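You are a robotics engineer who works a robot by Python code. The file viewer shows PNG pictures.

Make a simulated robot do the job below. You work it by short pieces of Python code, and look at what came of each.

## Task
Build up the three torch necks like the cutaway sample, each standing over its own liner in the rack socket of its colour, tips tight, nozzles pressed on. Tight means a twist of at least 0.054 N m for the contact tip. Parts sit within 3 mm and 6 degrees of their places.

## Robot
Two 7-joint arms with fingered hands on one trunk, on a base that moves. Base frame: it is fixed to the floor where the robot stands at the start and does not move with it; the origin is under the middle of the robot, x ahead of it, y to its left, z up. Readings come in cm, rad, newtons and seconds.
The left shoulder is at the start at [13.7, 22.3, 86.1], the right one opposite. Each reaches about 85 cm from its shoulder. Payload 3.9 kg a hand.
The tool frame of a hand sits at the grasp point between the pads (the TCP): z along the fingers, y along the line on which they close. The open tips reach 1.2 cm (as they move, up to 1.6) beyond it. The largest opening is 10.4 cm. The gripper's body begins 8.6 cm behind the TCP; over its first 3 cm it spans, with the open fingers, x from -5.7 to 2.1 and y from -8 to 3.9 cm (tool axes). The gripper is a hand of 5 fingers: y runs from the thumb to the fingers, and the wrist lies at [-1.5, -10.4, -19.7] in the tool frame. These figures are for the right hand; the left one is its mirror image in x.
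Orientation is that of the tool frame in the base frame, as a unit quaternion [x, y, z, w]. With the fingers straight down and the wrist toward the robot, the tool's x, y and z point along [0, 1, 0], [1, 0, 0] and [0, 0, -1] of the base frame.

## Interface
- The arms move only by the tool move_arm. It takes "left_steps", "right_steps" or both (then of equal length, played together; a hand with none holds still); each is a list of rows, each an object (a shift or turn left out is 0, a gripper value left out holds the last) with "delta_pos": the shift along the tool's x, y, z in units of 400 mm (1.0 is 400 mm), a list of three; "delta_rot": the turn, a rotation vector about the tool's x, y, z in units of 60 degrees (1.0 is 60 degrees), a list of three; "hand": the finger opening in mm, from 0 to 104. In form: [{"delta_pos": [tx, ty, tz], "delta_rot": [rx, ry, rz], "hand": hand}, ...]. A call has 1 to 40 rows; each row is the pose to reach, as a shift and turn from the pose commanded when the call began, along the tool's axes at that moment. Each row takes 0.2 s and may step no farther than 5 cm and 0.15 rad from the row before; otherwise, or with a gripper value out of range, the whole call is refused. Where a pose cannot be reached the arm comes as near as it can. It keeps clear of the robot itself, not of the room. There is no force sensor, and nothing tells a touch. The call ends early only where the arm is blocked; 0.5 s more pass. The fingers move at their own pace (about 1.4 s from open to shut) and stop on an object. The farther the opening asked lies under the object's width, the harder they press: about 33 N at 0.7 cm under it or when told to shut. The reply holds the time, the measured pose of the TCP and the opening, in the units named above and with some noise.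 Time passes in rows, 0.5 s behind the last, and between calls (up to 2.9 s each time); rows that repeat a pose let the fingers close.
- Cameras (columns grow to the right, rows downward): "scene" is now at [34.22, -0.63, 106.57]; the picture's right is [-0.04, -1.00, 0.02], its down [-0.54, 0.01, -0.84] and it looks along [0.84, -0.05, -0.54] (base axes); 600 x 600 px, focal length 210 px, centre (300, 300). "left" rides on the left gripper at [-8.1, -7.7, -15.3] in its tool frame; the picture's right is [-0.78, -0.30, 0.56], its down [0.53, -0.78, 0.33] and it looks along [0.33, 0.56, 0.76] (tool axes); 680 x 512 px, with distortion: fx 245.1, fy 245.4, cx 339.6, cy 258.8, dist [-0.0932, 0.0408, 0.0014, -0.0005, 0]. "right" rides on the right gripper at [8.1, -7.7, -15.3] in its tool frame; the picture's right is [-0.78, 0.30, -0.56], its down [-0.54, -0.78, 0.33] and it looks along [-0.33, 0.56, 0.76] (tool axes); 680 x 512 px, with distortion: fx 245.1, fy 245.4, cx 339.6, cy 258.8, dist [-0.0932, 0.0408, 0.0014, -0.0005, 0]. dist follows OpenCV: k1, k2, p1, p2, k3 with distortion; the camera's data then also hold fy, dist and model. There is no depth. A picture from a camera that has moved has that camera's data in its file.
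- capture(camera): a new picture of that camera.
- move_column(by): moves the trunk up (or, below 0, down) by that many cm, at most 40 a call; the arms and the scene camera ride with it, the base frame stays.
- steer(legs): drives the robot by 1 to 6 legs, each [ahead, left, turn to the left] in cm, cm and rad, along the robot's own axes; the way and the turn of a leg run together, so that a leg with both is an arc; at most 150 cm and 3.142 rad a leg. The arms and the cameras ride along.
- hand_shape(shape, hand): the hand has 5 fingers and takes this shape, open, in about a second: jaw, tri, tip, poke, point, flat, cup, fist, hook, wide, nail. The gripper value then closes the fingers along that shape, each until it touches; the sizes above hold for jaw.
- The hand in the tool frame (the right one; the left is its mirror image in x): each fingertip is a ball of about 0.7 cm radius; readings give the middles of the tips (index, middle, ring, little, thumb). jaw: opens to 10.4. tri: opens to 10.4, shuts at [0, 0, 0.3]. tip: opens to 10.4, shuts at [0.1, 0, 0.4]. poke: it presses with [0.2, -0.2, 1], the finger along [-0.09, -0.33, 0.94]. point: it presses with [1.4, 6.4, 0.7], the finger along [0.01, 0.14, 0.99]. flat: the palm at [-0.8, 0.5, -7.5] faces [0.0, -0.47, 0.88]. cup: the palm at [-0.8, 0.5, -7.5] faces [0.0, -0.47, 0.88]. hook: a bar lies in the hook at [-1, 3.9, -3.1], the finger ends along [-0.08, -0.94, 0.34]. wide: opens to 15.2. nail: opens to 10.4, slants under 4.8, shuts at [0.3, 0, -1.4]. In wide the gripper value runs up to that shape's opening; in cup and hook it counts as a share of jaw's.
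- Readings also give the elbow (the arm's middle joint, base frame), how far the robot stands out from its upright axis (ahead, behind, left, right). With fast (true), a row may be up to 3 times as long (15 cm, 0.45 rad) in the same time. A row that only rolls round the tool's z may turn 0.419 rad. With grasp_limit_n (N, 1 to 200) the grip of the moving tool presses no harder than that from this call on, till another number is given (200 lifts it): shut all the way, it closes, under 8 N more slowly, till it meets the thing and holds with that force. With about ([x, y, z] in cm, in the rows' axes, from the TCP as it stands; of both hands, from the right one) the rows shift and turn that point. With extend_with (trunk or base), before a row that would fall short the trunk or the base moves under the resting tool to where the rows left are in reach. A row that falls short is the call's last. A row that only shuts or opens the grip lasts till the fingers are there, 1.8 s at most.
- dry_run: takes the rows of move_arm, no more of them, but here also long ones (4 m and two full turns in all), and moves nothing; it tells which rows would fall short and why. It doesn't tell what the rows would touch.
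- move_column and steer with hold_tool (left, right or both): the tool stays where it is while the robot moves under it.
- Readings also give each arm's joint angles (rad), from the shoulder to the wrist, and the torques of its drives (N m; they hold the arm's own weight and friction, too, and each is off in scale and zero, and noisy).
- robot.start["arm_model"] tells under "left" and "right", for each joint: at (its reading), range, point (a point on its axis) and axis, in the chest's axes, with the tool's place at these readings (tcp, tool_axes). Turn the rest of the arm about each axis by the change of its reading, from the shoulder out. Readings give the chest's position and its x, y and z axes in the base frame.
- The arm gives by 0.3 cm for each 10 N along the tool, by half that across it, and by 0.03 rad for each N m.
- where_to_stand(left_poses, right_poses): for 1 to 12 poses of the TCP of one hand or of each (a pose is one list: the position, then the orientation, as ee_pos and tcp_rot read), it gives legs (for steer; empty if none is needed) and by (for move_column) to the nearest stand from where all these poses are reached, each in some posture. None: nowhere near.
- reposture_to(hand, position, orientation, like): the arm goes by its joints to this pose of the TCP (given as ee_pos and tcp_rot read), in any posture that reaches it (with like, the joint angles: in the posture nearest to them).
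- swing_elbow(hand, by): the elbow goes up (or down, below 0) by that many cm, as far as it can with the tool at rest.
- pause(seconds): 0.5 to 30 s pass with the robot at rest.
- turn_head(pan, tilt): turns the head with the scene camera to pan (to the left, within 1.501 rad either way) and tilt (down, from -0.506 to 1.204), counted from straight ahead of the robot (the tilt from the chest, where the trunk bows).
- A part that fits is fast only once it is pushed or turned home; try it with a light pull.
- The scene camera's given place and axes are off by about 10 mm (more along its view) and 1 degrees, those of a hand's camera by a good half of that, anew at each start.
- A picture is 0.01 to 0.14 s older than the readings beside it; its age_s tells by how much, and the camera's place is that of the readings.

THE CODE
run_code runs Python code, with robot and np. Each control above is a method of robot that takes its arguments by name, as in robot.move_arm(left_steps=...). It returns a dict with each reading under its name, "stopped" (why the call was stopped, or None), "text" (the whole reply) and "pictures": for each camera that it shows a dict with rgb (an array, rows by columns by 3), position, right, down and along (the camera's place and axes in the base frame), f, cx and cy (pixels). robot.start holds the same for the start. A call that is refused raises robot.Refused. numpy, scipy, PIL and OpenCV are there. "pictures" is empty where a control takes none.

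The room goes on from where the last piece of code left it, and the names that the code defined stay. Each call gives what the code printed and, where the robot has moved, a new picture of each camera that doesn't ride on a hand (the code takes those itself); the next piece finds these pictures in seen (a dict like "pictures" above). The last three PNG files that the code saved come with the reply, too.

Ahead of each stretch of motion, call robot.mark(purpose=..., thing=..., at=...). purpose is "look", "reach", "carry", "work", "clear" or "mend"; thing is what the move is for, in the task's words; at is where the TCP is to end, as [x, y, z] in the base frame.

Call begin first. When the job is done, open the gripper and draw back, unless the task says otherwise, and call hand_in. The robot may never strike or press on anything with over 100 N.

Request:
begin()

```text
The code runs in /workdir/runs/start0.
time_s: 0.0
left_ee_pos: [48.76, 9.51, 104.02]
left_tcp_rot: [0.708, 0.707, 0.0, -0.001]
left_width: 10.35
left_shape: jaw
left_fingertips: [[-0.57, 5.76, 0.29], [1.09, 5.84, 0.38], [2.81, 6.04, 0.02], [4.24, 5.72, -1.85], [-0.02, -5.86, 0.19]]
left_joint angles: [2.742, 0.471, -1.15, 1.625, 1.649, -2.012, 1.18]
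left_joint torques: [12.83, -1.94, 4.52, -3.3, -0.52, 0.43, -0.03]
left_elbow: [36.27, 35.74, 106.2]
right_ee_pos: [40.26, -30.34, 107.05]
right_tcp_rot: [0.707, 0.707, 0.0, -0.001]
right_width: 10.38
right_shape: jaw
right_fingertips: [[0.64, 5.82, 0.33], [-0.96, 5.9, 0.42], [-2.84, 5.91, -0.01], [-4.29, 5.75, -1.88], [-0.03, -5.94, 0.15]]
right_joint angles: [0.703, 2.295, 0.698, 1.695, 2.239, -1.625, 0.543]
right_joint torques: [2.94, 8.17, 3.26, -3.48, -0.49, 0.67, -0.06]
right_elbow: [9.91, -45.88, 108.6]
trunk travel left (down, up): [-2.5, 36.6]
robot x, y, heading: [-0.35, 0.41, 0.005]
stands out: [56.4, 46.2, 43.0, 54.1]
chest position: [10.33, -0.05, 87.78]
chest axes: [[0.89, 0.0004, -0.456], [0.0, 1.0, 0.0009], [0.456, -0.0008, 0.89]]
head pan, tilt: [-0.051, 0.094]
at 0 s; pictures: scene
```

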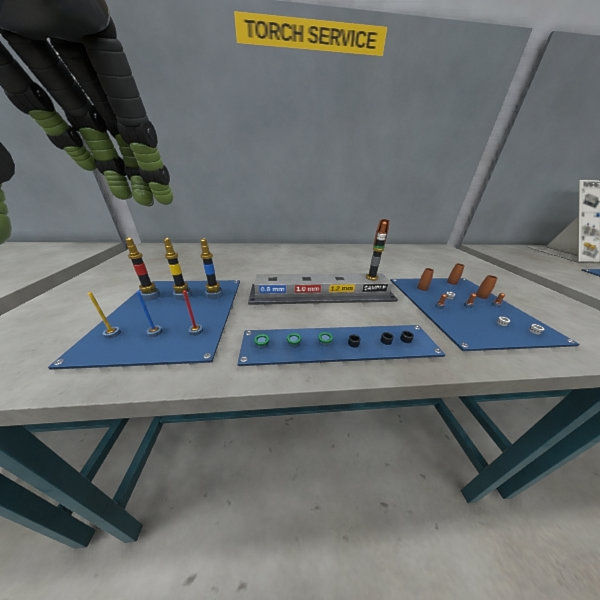

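```python
from PIL import Image
import cv2, json
print(robot.start.keys())
print({k:v for k,v in robot.start.items() if k not in('pictures','text')})
r=robot.capture(camera='scene')
p=r['pictures']['scene']
print({k:v for k,v in p.items() if k!='rgb'})
im=Image.fromarray(p['rgb'])
im.crop((30,200,320,400)).resize((1450,1000),Image.LANCZOS).save('a.png')
im.crop((310,200,600,400)).resize((1450,1000),Image.LANCZOS).save('b.png')
L=robot.capture(camera='left')['pictures']['left'];R=robot.capture(camera='right')['pictures']['right']
print({k:v for k,v in L.items() if k!='rgb'})
Image.fromarray(np.hstack([L['rgb'],R['rgb']])).save('c.png')
```

```text
dict_keys(['stopped', 'text', 'time_s', 'left_ee_pos', 'left_tcp_rot', 'left_width', 'left_shape', 'left_fingertips', 'left_joint angles', 'left_joint torques', 'left_elbow', 'right_ee_pos', 'right_tcp_rot', 'right_width', 'right_shape', 'right_fingertips', 'right_joint angles', 'right_joint torques', 'right_elbow', 'trunk travel left (down, up)', 'robot x, y, heading', 'stands out', 'chest position', 'chest axes', 'head pan, tilt', 'pictures', 'arm_model'])
{'stopped': None, 'time_s': 0.0, 'left_ee_pos': [48.76, 9.51, 104.02], 'left_tcp_rot': [0.708, 0.707, 0.0, -0.001], 'left_width': 10.35, 'left_shape': 'jaw', 'left_fingertips': [[-0.57, 5.76, 0.29], [1.09, 5.84, 0.38], [2.81, 6.04, 0.02], [4.24, 5.72, -1.85], [-0.02, -5.86, 0.19]], 'left_joint angles': [2.742, 0.471, -1.15, 1.625, 1.649, -2.012, 1.18], 'left_joint torques': [12.83, -1.94, 4.52, -3.3, -0.52, 0.43, -0.03], 'left_elbow': [36.27, 35.74, 106.2], 'right_ee_pos': [40.26, -30.34, 107.05], 'right_tcp_rot': [0.707, 0.707, 0.0, -0.001], 'right_width': 10.38, 'right_shape': 'jaw', 'right_fingertips': [[0.64, 5.82, 0.33], [-0.96, 5.9, 0.42], [-2.84, 5.91, -0.01], [-4.29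, 5.75, -1.88], [-0.03, -5.94, 0.15]], 'right_joint angles': [0.703, 2.295, 0.698, 1.695, 2.239, -1.625, 0.543], 'right_joint torques': [2.94, 8.17, 3.26, -3.48, -0.49, 0.67, -0.06], 'right_elbow': [9.91, -45.88, 108.6], 'trunk travel left (down, up)': [-2.5, 36.6], 'robot x, y, heading': [-0.35, 0.41, 0.005], 'stands out': [56.4, 46.2, 43.0, 54.1], 'chest position': [10.33, -0.05, 87.78], 'chest axes': [[0.89, 0.0004, -0.456], [0.0, 1.0, 0.0009], [0.456, -0.0008, 0.89]], 'head pan, tilt': [-0.051, 0.094], 'arm_model': {'left': {'at': [2.74261, 0.47194, -1.14982, 1.62473, 1.64916, -2.01219, 1.18037], 'range': [[-1.15192, 2.96706], [-0.40143, 2.56563], [-2.56563, 2.56563], [0.03491, 2.51327], [-2.86234, 2.86234], [-2.00713, 2.00713], [-3.00197, 3.00197]], 'point': [[3.76, 15.43, -0.03], [3.76, 22.38, -0.03], [7.14, 26.85, 8.04], [14.6, 35.67, 27.95], [12.99, 28.4, 34.45], [8.15, 11.21, 44.66], [13.1, 11.21, 42.26]], 'axis': [[-0.0004, -1.0, 0.0008], [-0.9225, 0.0007, 0.386], [-0.344, -0.4552, -0.8213], [0.9135, -0.3645, -0.1807], [0.2353, 0.8357, -0.4962], [-0.4024, -0.3809, -0.8325], [-0.9005, 0.0006, 0.4349]], 'slides': [False, False, False, False, False, False, False], 'tcp': [26.46, 9.7, 31.89], 'tool_axes': [[0.0004, 1.0, -0.0007], [0.8893, 0.0, 0.4574], [0.4574, -0.0008, -0.8893]]}, 'right': {'at': [0.70267, 2.29581, 0.69726, 1.69524, 2.23891, -1.62473, 0.54227], 'range': [[-1.15192, 2.96706], [-0.40143, 2.56563], [-2.56563, 2.56563], [0.03491, 2.51327], [-2.86234, 2.86234], [-2.00713, 2.00713], [-3.00197, 3.00197]], 'point': [[3.75, -15.28, 0.0], [3.75, -22.23, 0.0], [-0.48, -29.58, 4.97], [-9.8, -45.88, 18.29], [-7.46, -42.27, 27.18], [-0.8, -31.66, 43.49], [4.15, -31.66, 41.09]], 'axis': [[-0.0004, -1.0, 0.0008], [-0.7615, -0.0002, -0.6482], [-0.4301, -0.7479, 0.5055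], [-0.8607, 0.5087, 0.0203], [0.3236, 0.516, 0.7931], [0.2248, -0.8562, 0.4653], [0.9003, -0.0002, -0.4353]], 'slides': [False, False, False, False, False, False, False], 'tcp': [17.5, -30.16, 30.72], 'tool_axes': [[-0.0002, 1.0, -0.0008], [0.8894, 0.0005, 0.457], [0.457, -0.0006, -0.8894]]}}}
{'position': array([ 34.22,  -0.63, 106.57]), 'right': array([-0.045 , -0.9987,  0.0222]), 'down': array([-0.5374,  0.0055, -0.8433]), 'along': array([ 0.8421, -0.0499, -0.5369]), 'f': 209.6, 'cx': 300.0, 'cy': 300.0, 'age_s': 0.042}
{'position': array([ 41.06,   1.4 , 119.24]), 'right': array([-0.2968, -0.7762, -0.5563]), 'down': array([-0.7782,  0.5342, -0.3302]), 'along': array([ 0.5535,  0.3348, -0.7625]), 'f': 245.1, 'cx': 339.6, 'cy': 258.8, 'fy': 245.4, 'dist': array([-0.0932,  0.0408,  0.0014, -0.0005,  0.    ]), 'model': 'radial', 'age_s': 0.026}
at 0 s; pictures: a.png, b.png, c.png
```

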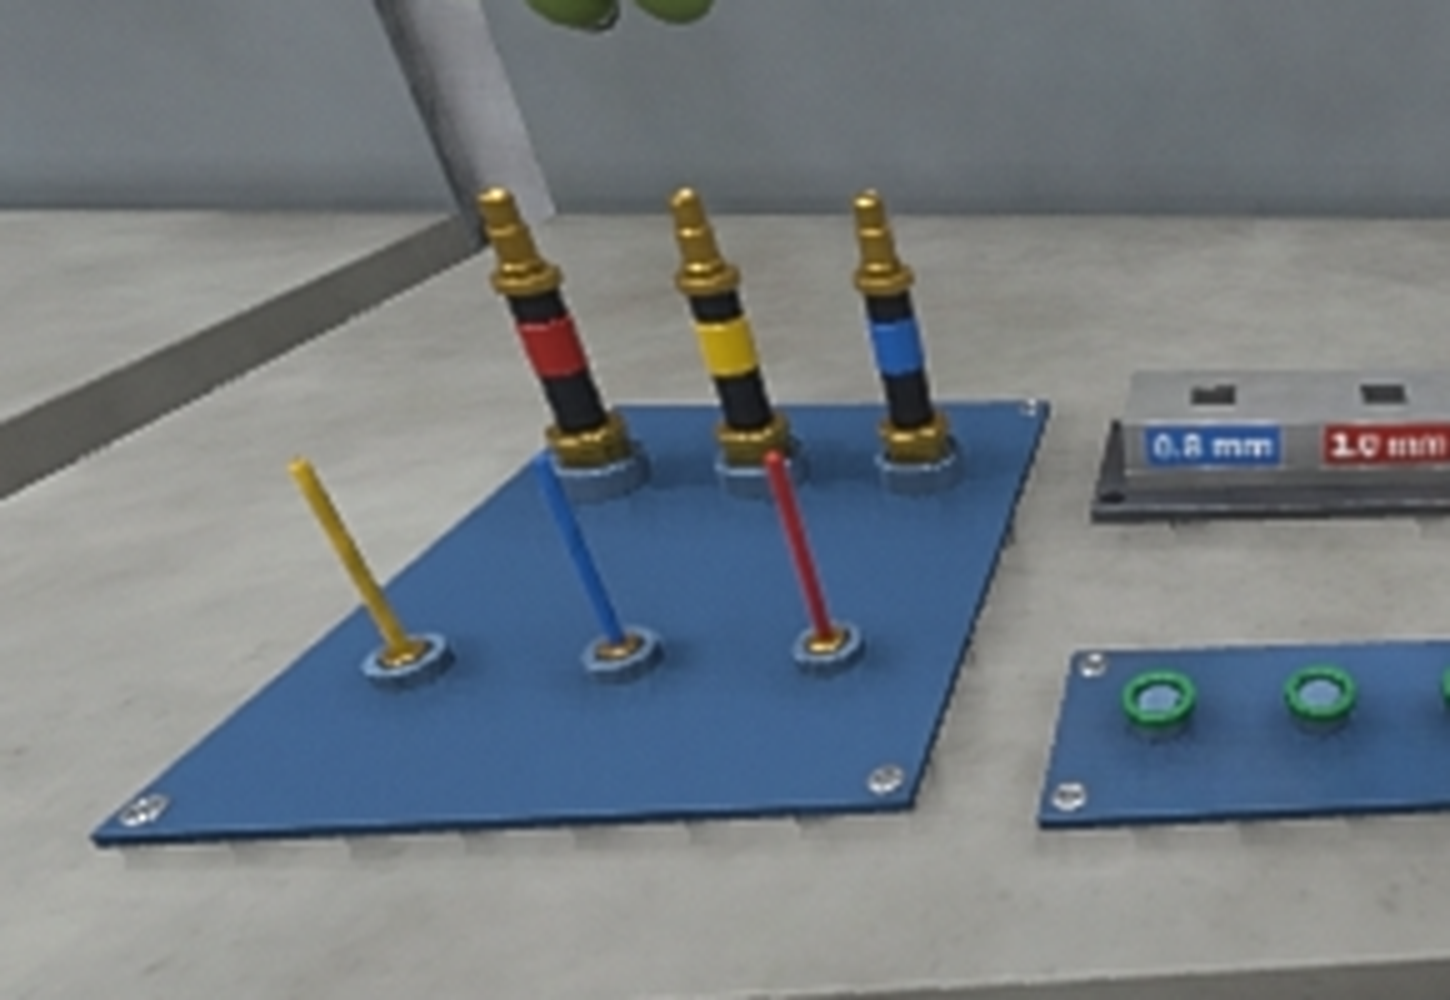

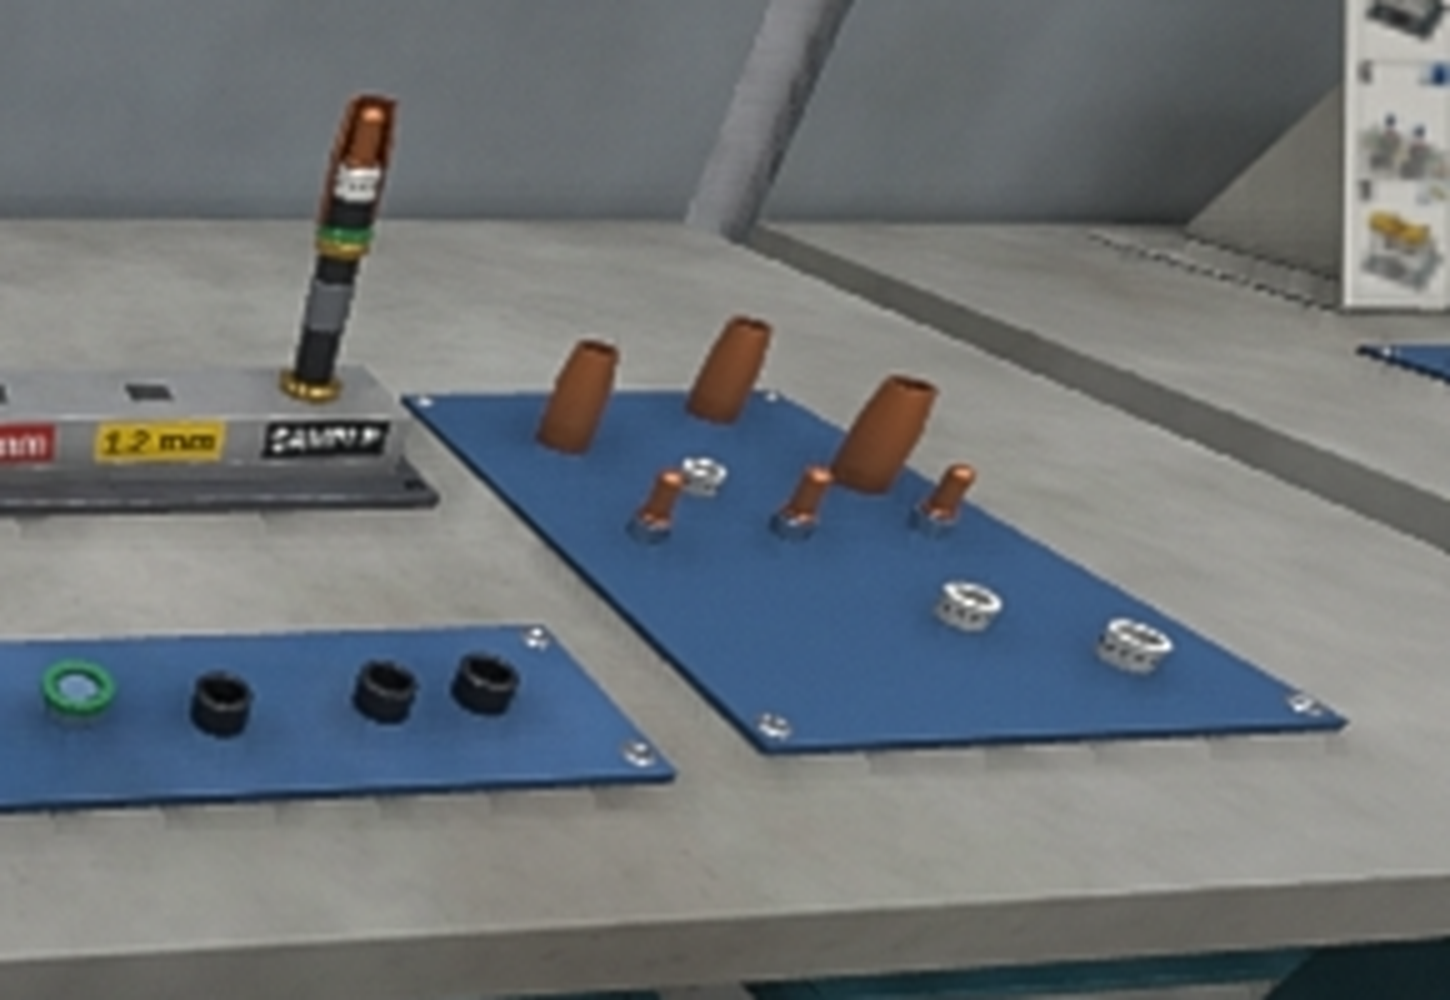

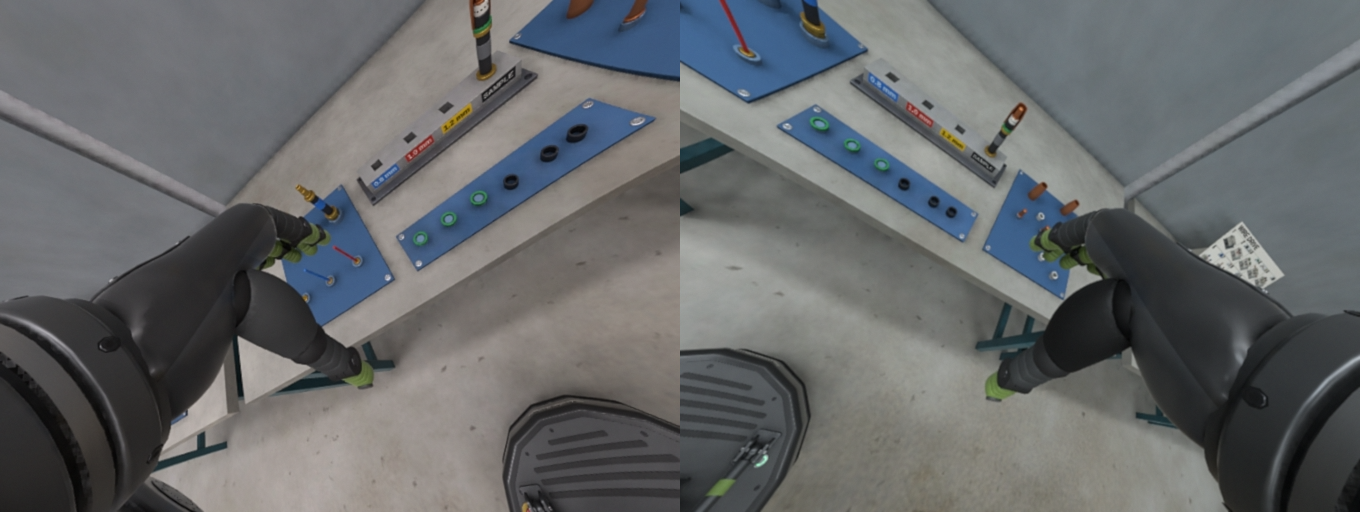

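```python
from scipy.spatial.transform import Rotation as Rot
from scipy.optimize import least_squares
np.set_printoptions(precision=3,suppress=True,linewidth=160)
def grab(cam,n=6):
    ps=[robot.capture(camera=cam)['pictures'][cam] for _ in range(n)]
    p=dict(ps[-1]); p['rgb']=np.mean([q['rgb'].astype(np.float32) for q in ps],0)
    for k in('position','right','down','along'): p[k]=np.mean([np.array(q[k],float) for q in ps],0)
    p['cam']=cam
    return p
def Kd(p):
    return np.array([[p['f'],0,p['cx']],[0,p.get('fy',p['f']),p['cy']],[0,0,1.]]), np.array(p.get('dist',np.zeros(5)),float)
def Rm(p):
    M=np.array([p['right'],p['down'],p['along']],float);u,s,vt=np.linalg.svd(M);return u@vt
def proj(p,X):
    X=np.atleast_2d(np.array(X,float));K,d=Kd(p)
    c=(X-p['position'])@Rm(p).T
    return cv2.projectPoints(c.reshape(-1,1,3),np.zeros(3),np.zeros(3),K,d)[0].reshape(-1,2)
def ray(p,uv):
    K,d=Kd(p)
    n=cv2.undistortPointsIter(np.array(uv,float).reshape(1,1,2),K,d,None,None,(3,50,1e-9)).ravel()
    v=Rm(p).T@np.array([n[0],n[1],1]);return v/np.linalg.norm(v)
def onz(p,uv,z):
    v=ray(p,uv);o=np.array(p['position']);return o+v*(z-o[2])/v[2]
def tri(obs):
    A=np.zeros((3,3));b=np.zeros(3)
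    for p,uv in obs:
        v=ray(p,uv);M=np.eye(3)-np.outer(v,v);A+=M;b+=M@p['position']
    X=np.linalg.solve(A,b)
    return X,[np.round(proj(p,X)[0]-uv,1) for p,uv in obs]
def crop(p,box,s,name=None,grid=10,pts=None,gam=1.0):
    x0,y0,x1,y1=[int(v) for v in box]
    a=np.clip(p['rgb'],0,255)
    if gam!=1: a=255*(a/255.)**gam
    im=Image.fromarray(a.astype(np.uint8)).crop((x0,y0,x1,y1)).resize(((x1-x0)*s,(y1-y0)*s),Image.BICUBIC)
    a=np.array(im)
    if grid:
        for x in range((x0//grid+1)*grid,x1,grid):
            X=int((x-x0+.5)*s);cv2.line(a,(X,0),(X,8),(255,255,0),1)
            if x%(2*grid)==0 or s*grid>55: cv2.putText(a,str(x),(X-14,22),0,.45,(255,255,0),1)
        for y in range((y0//grid+1)*grid,y1,grid):
            Y=int((y-y0+.5)*s);cv2.line(a,(0,Y),(8,Y),(255,255,0),1)
            if y%(2*grid)==0 or s*grid>55: cv2.putText(a,str(y),(10,Y+5),0,.45,(255,255,0),1)
    if pts is not None:
        for u,v in pts:
            cv2.circle(a,(int(round((u-x0+.5)*s)),int(round((v-y0+.5)*s))),2,(255,0,255),-1)
    if name: Image.fromarray(a).save(name)
    return a
S0=grab('scene',12);L0=grab('left',12);R0=grab('right',12)
crop(S0,(350,205,420,310),11,'a.png')
crop(L0,(340,0,680,280),5,'b.png')
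crop(R0,(0,0,400,300),4,'c.png')
```

```text
at 0 s; pictures: a.png, b.png, c.png
```

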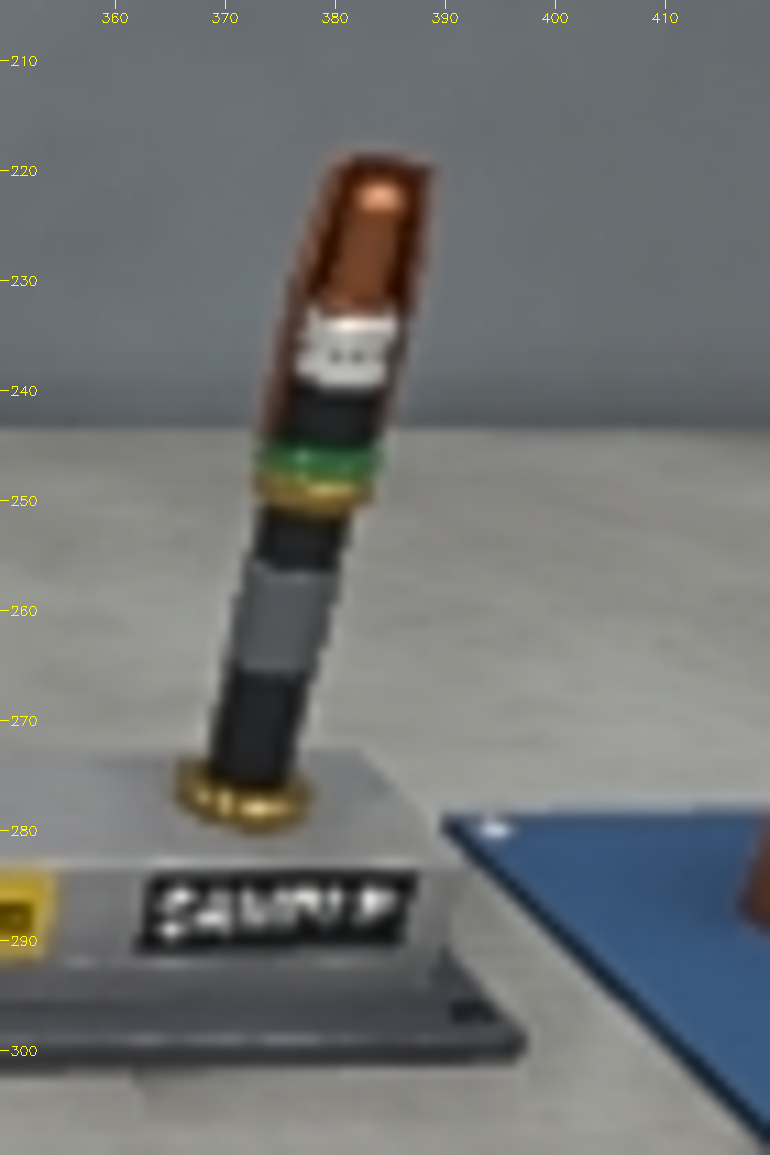

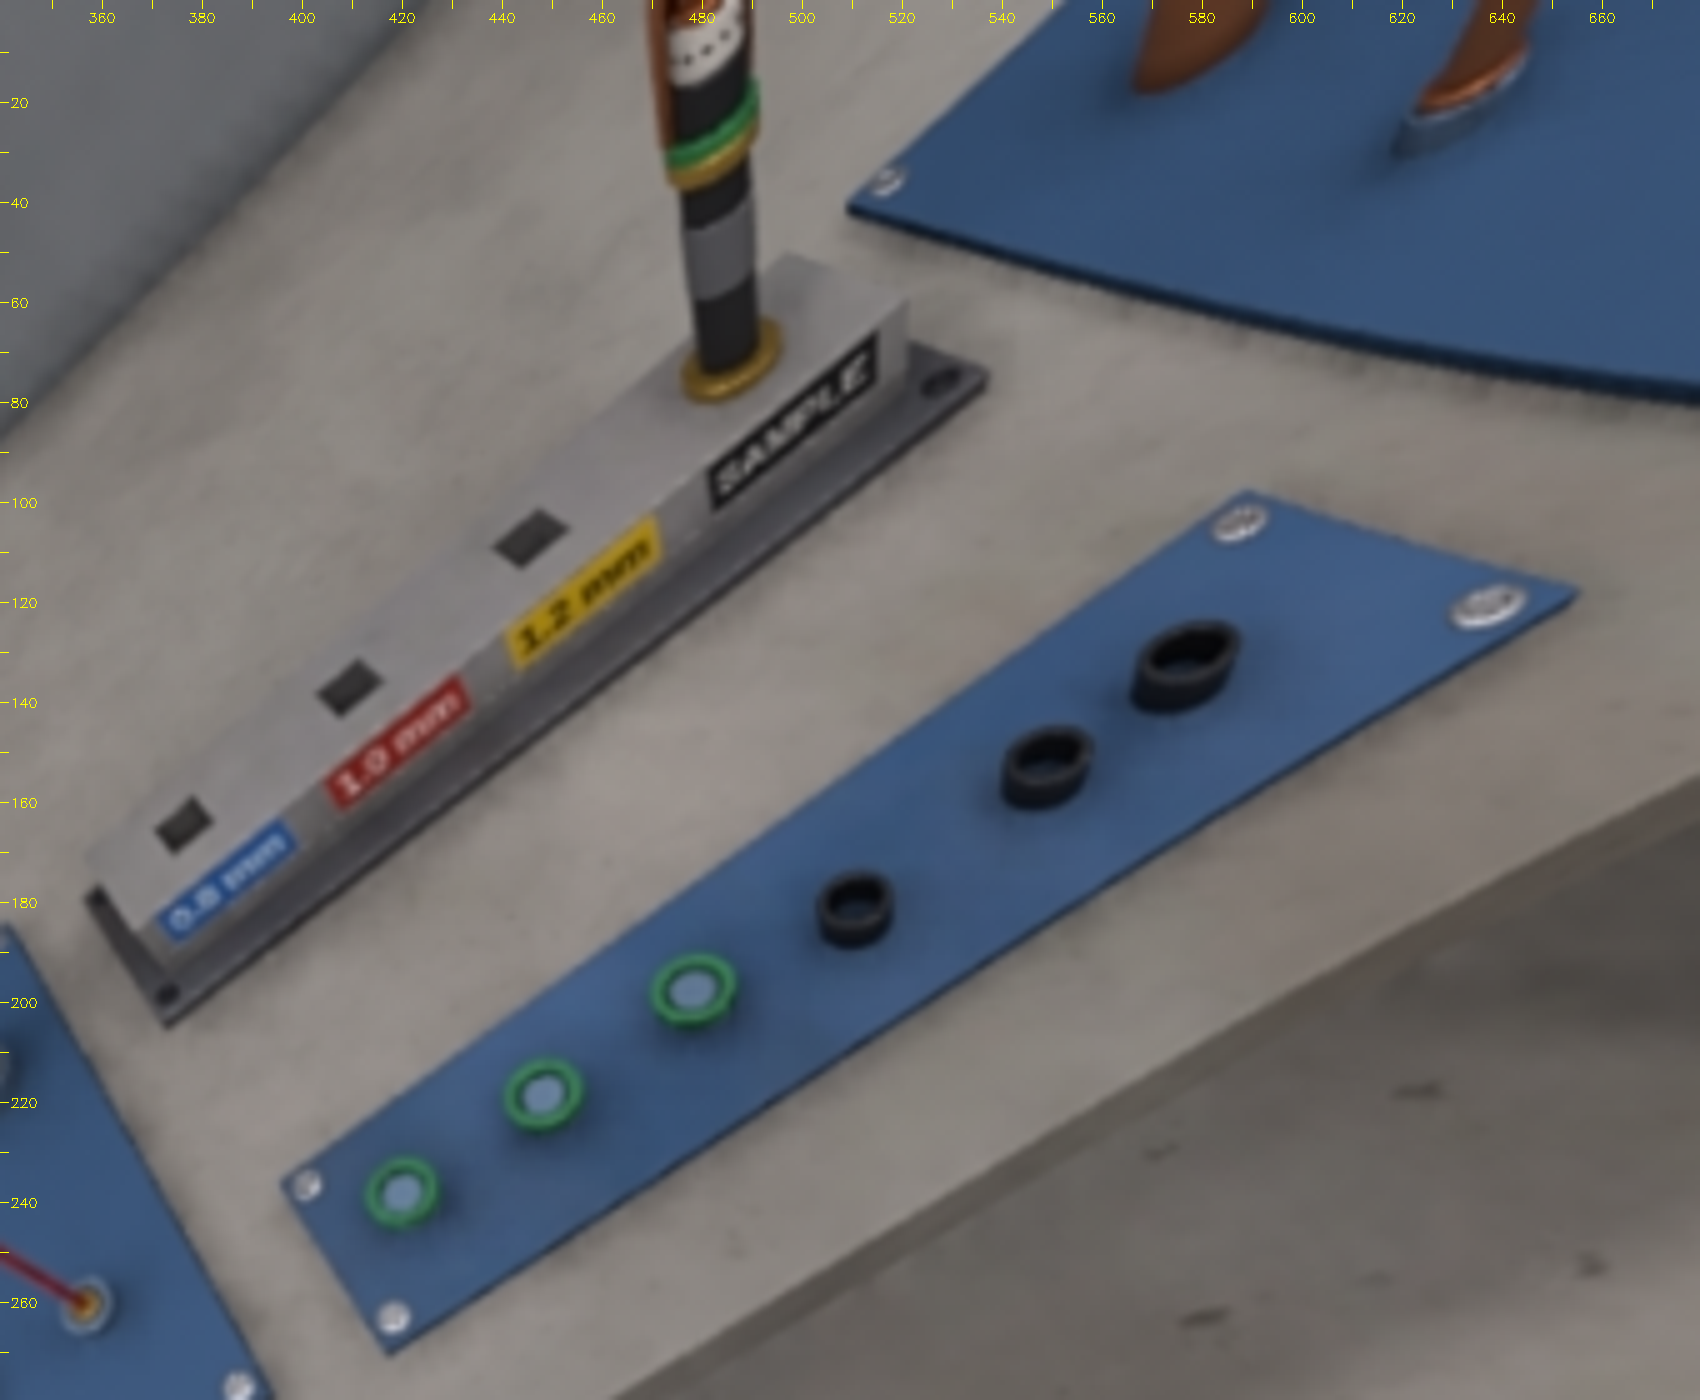

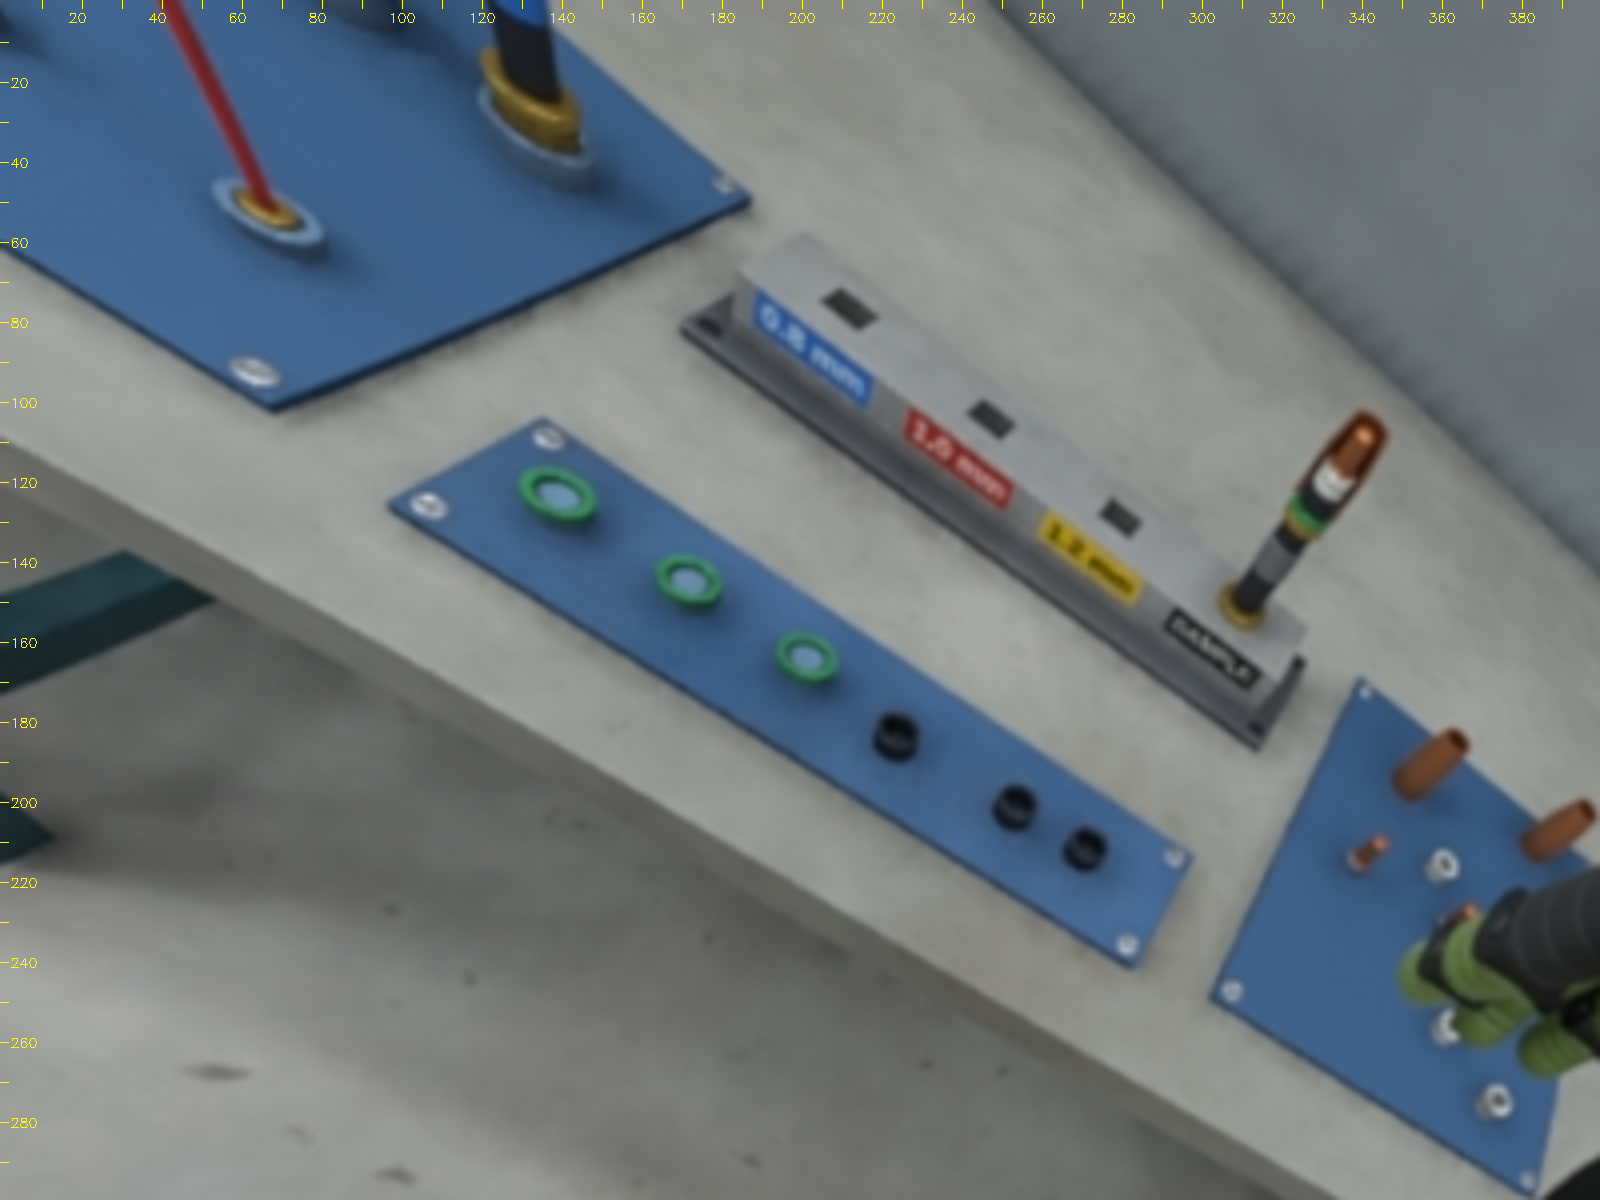

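```python
crop(S0,(230,262,450,372),8,'a.png')
crop(S0,(40,228,250,378),8,'b.png')
crop(S0,(385,252,590,360),8,'c.png')
```

```text
at 0 s; pictures: a.png, b.png, c.png
```

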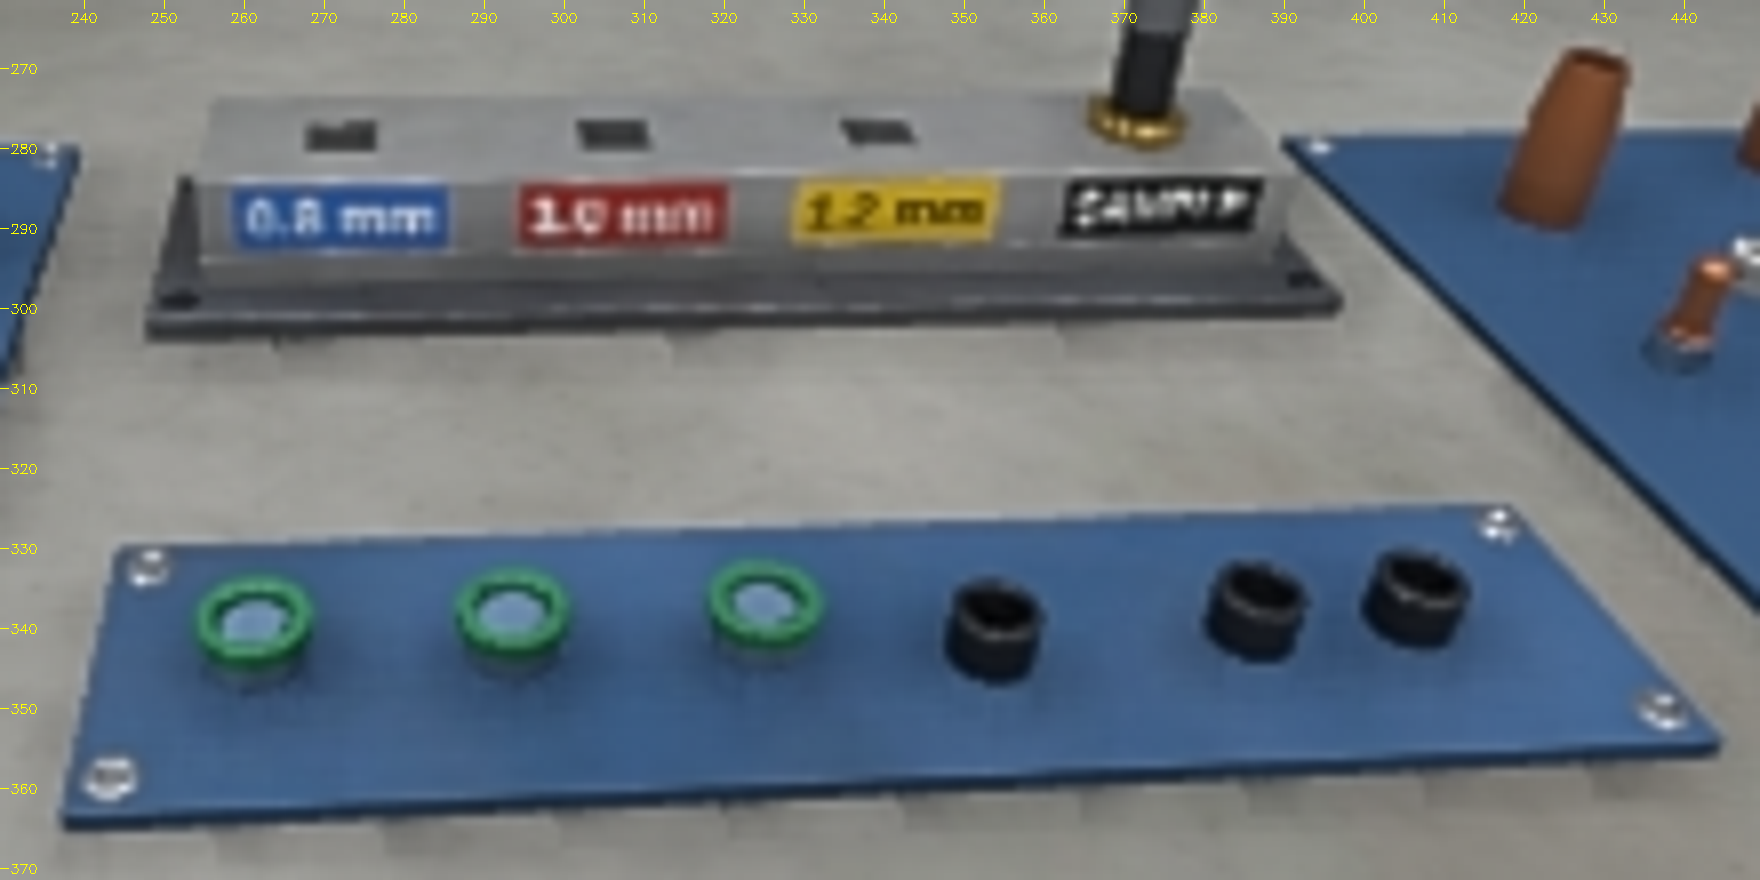

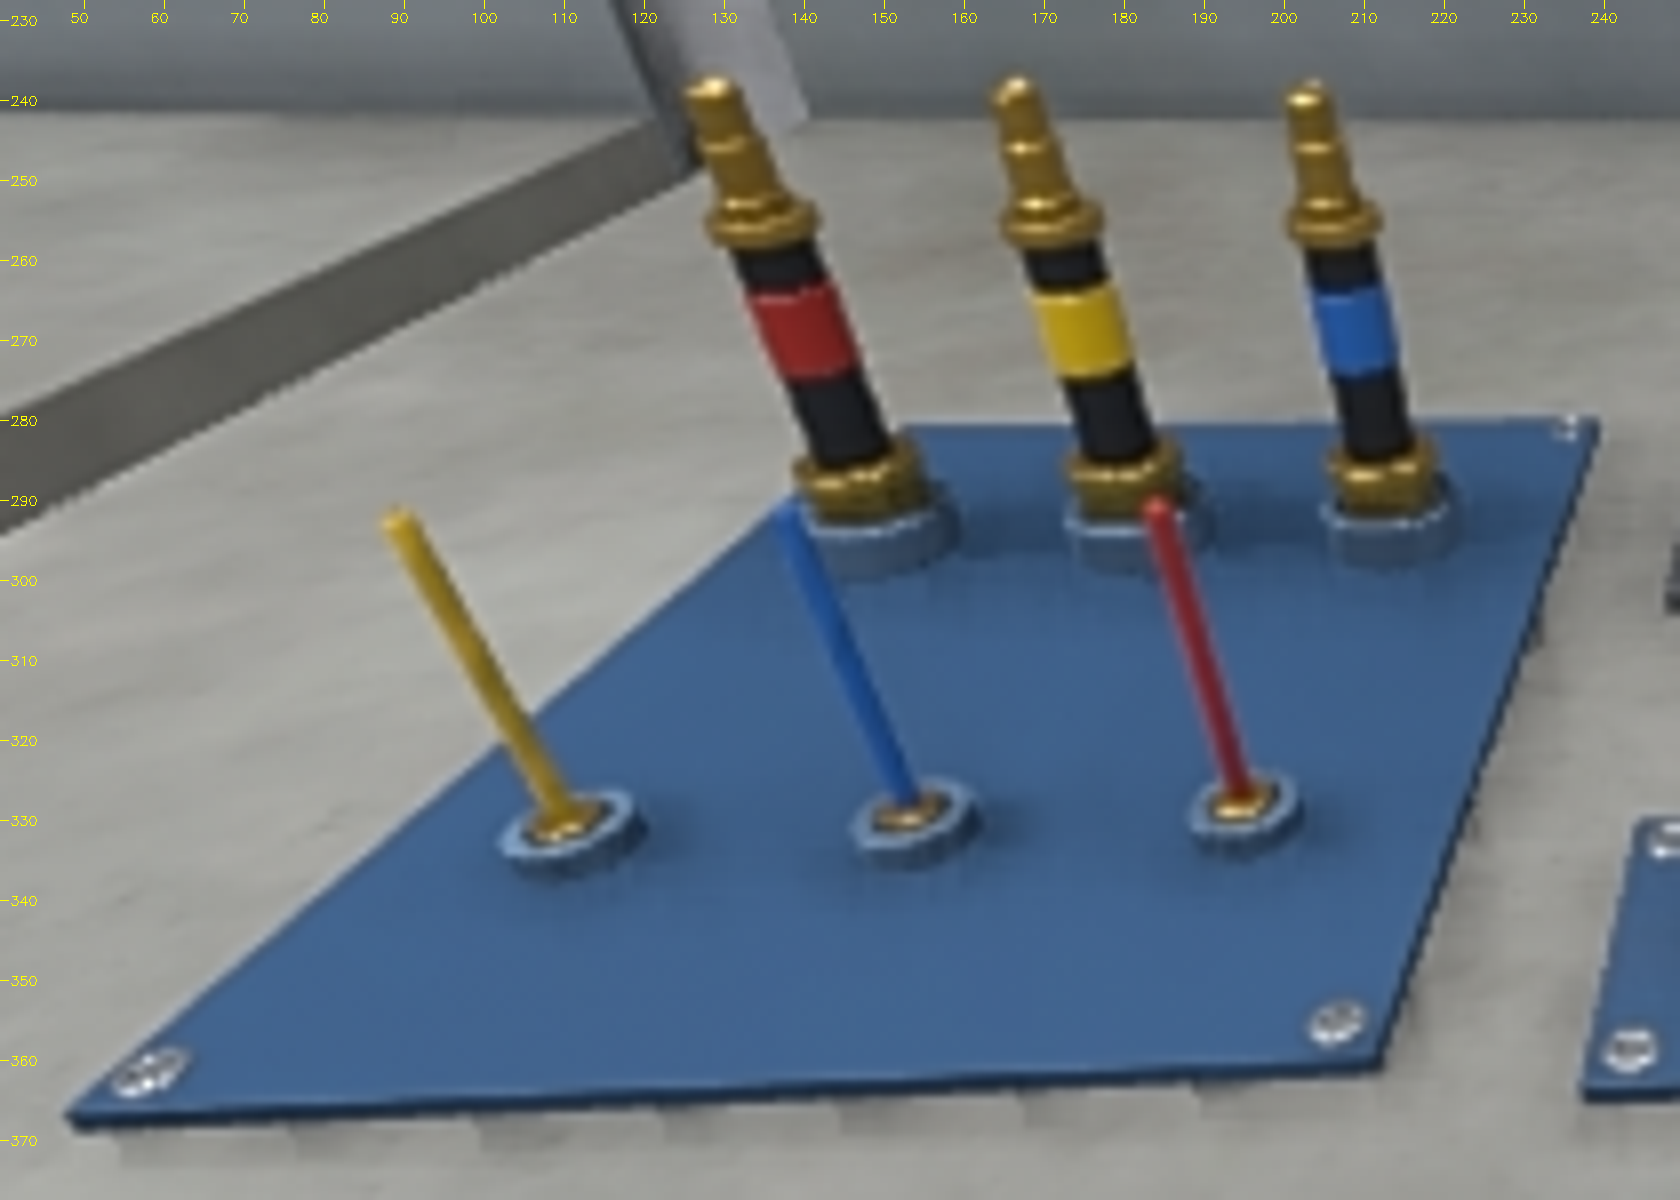

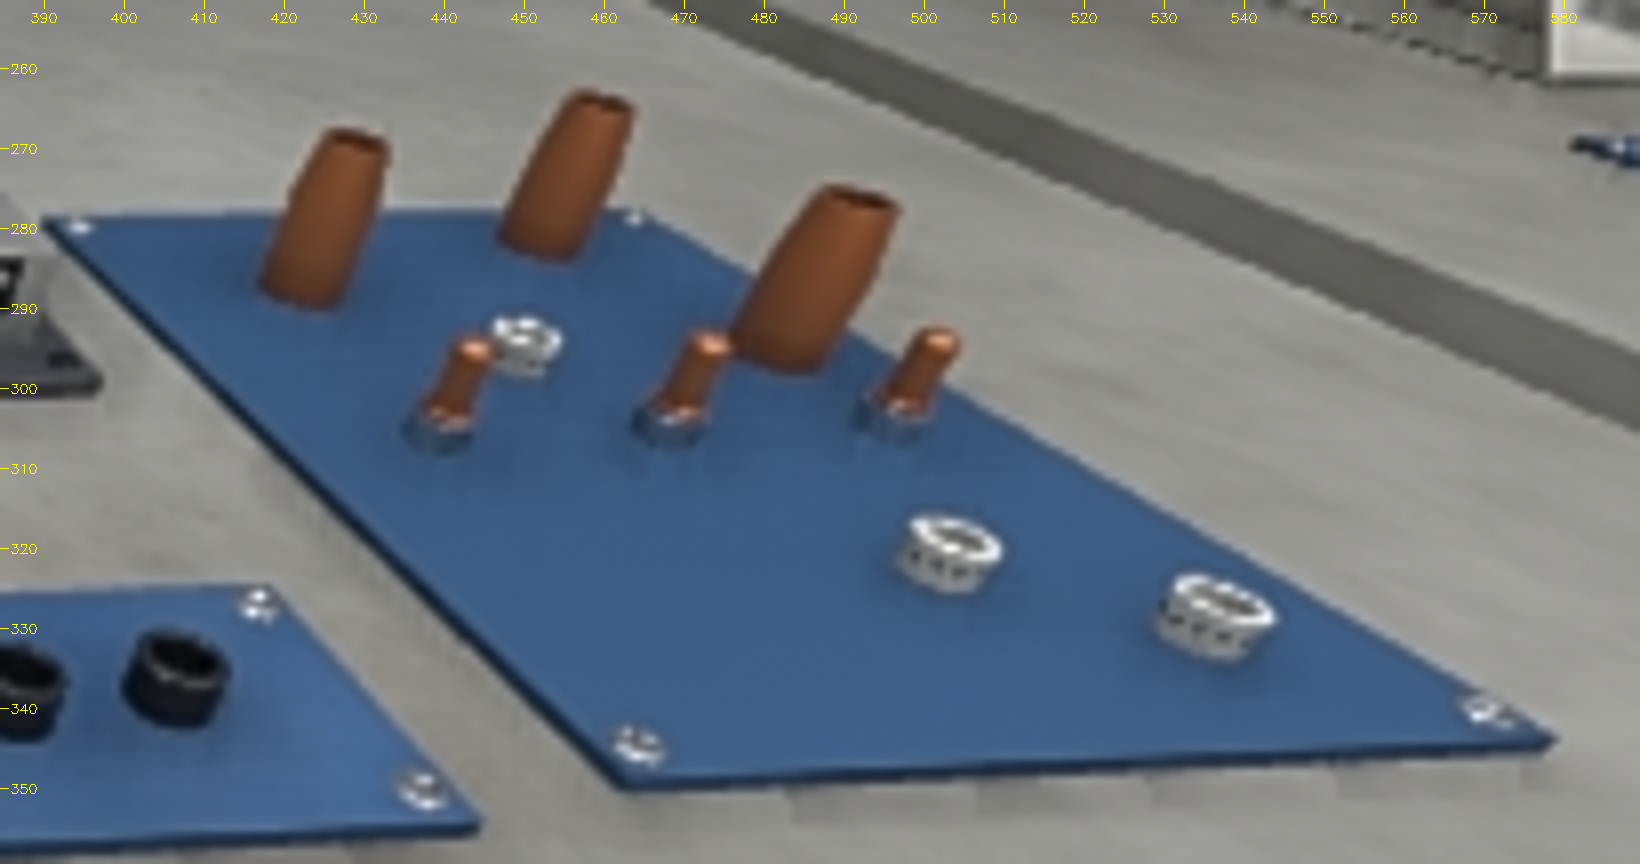

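```python
crop(L0,(270,170,410,330),8,'a.png')
crop(R0,(290,160,420,310),8,'b.png')
print(S0['position'],L0['position'],R0['position'])
```

```text
[ 34.22  -0.63 106.57] [ 41.06   1.4  119.24] [ 32.59 -22.24 122.27]
at 0 s; pictures: a.png, b.png
```

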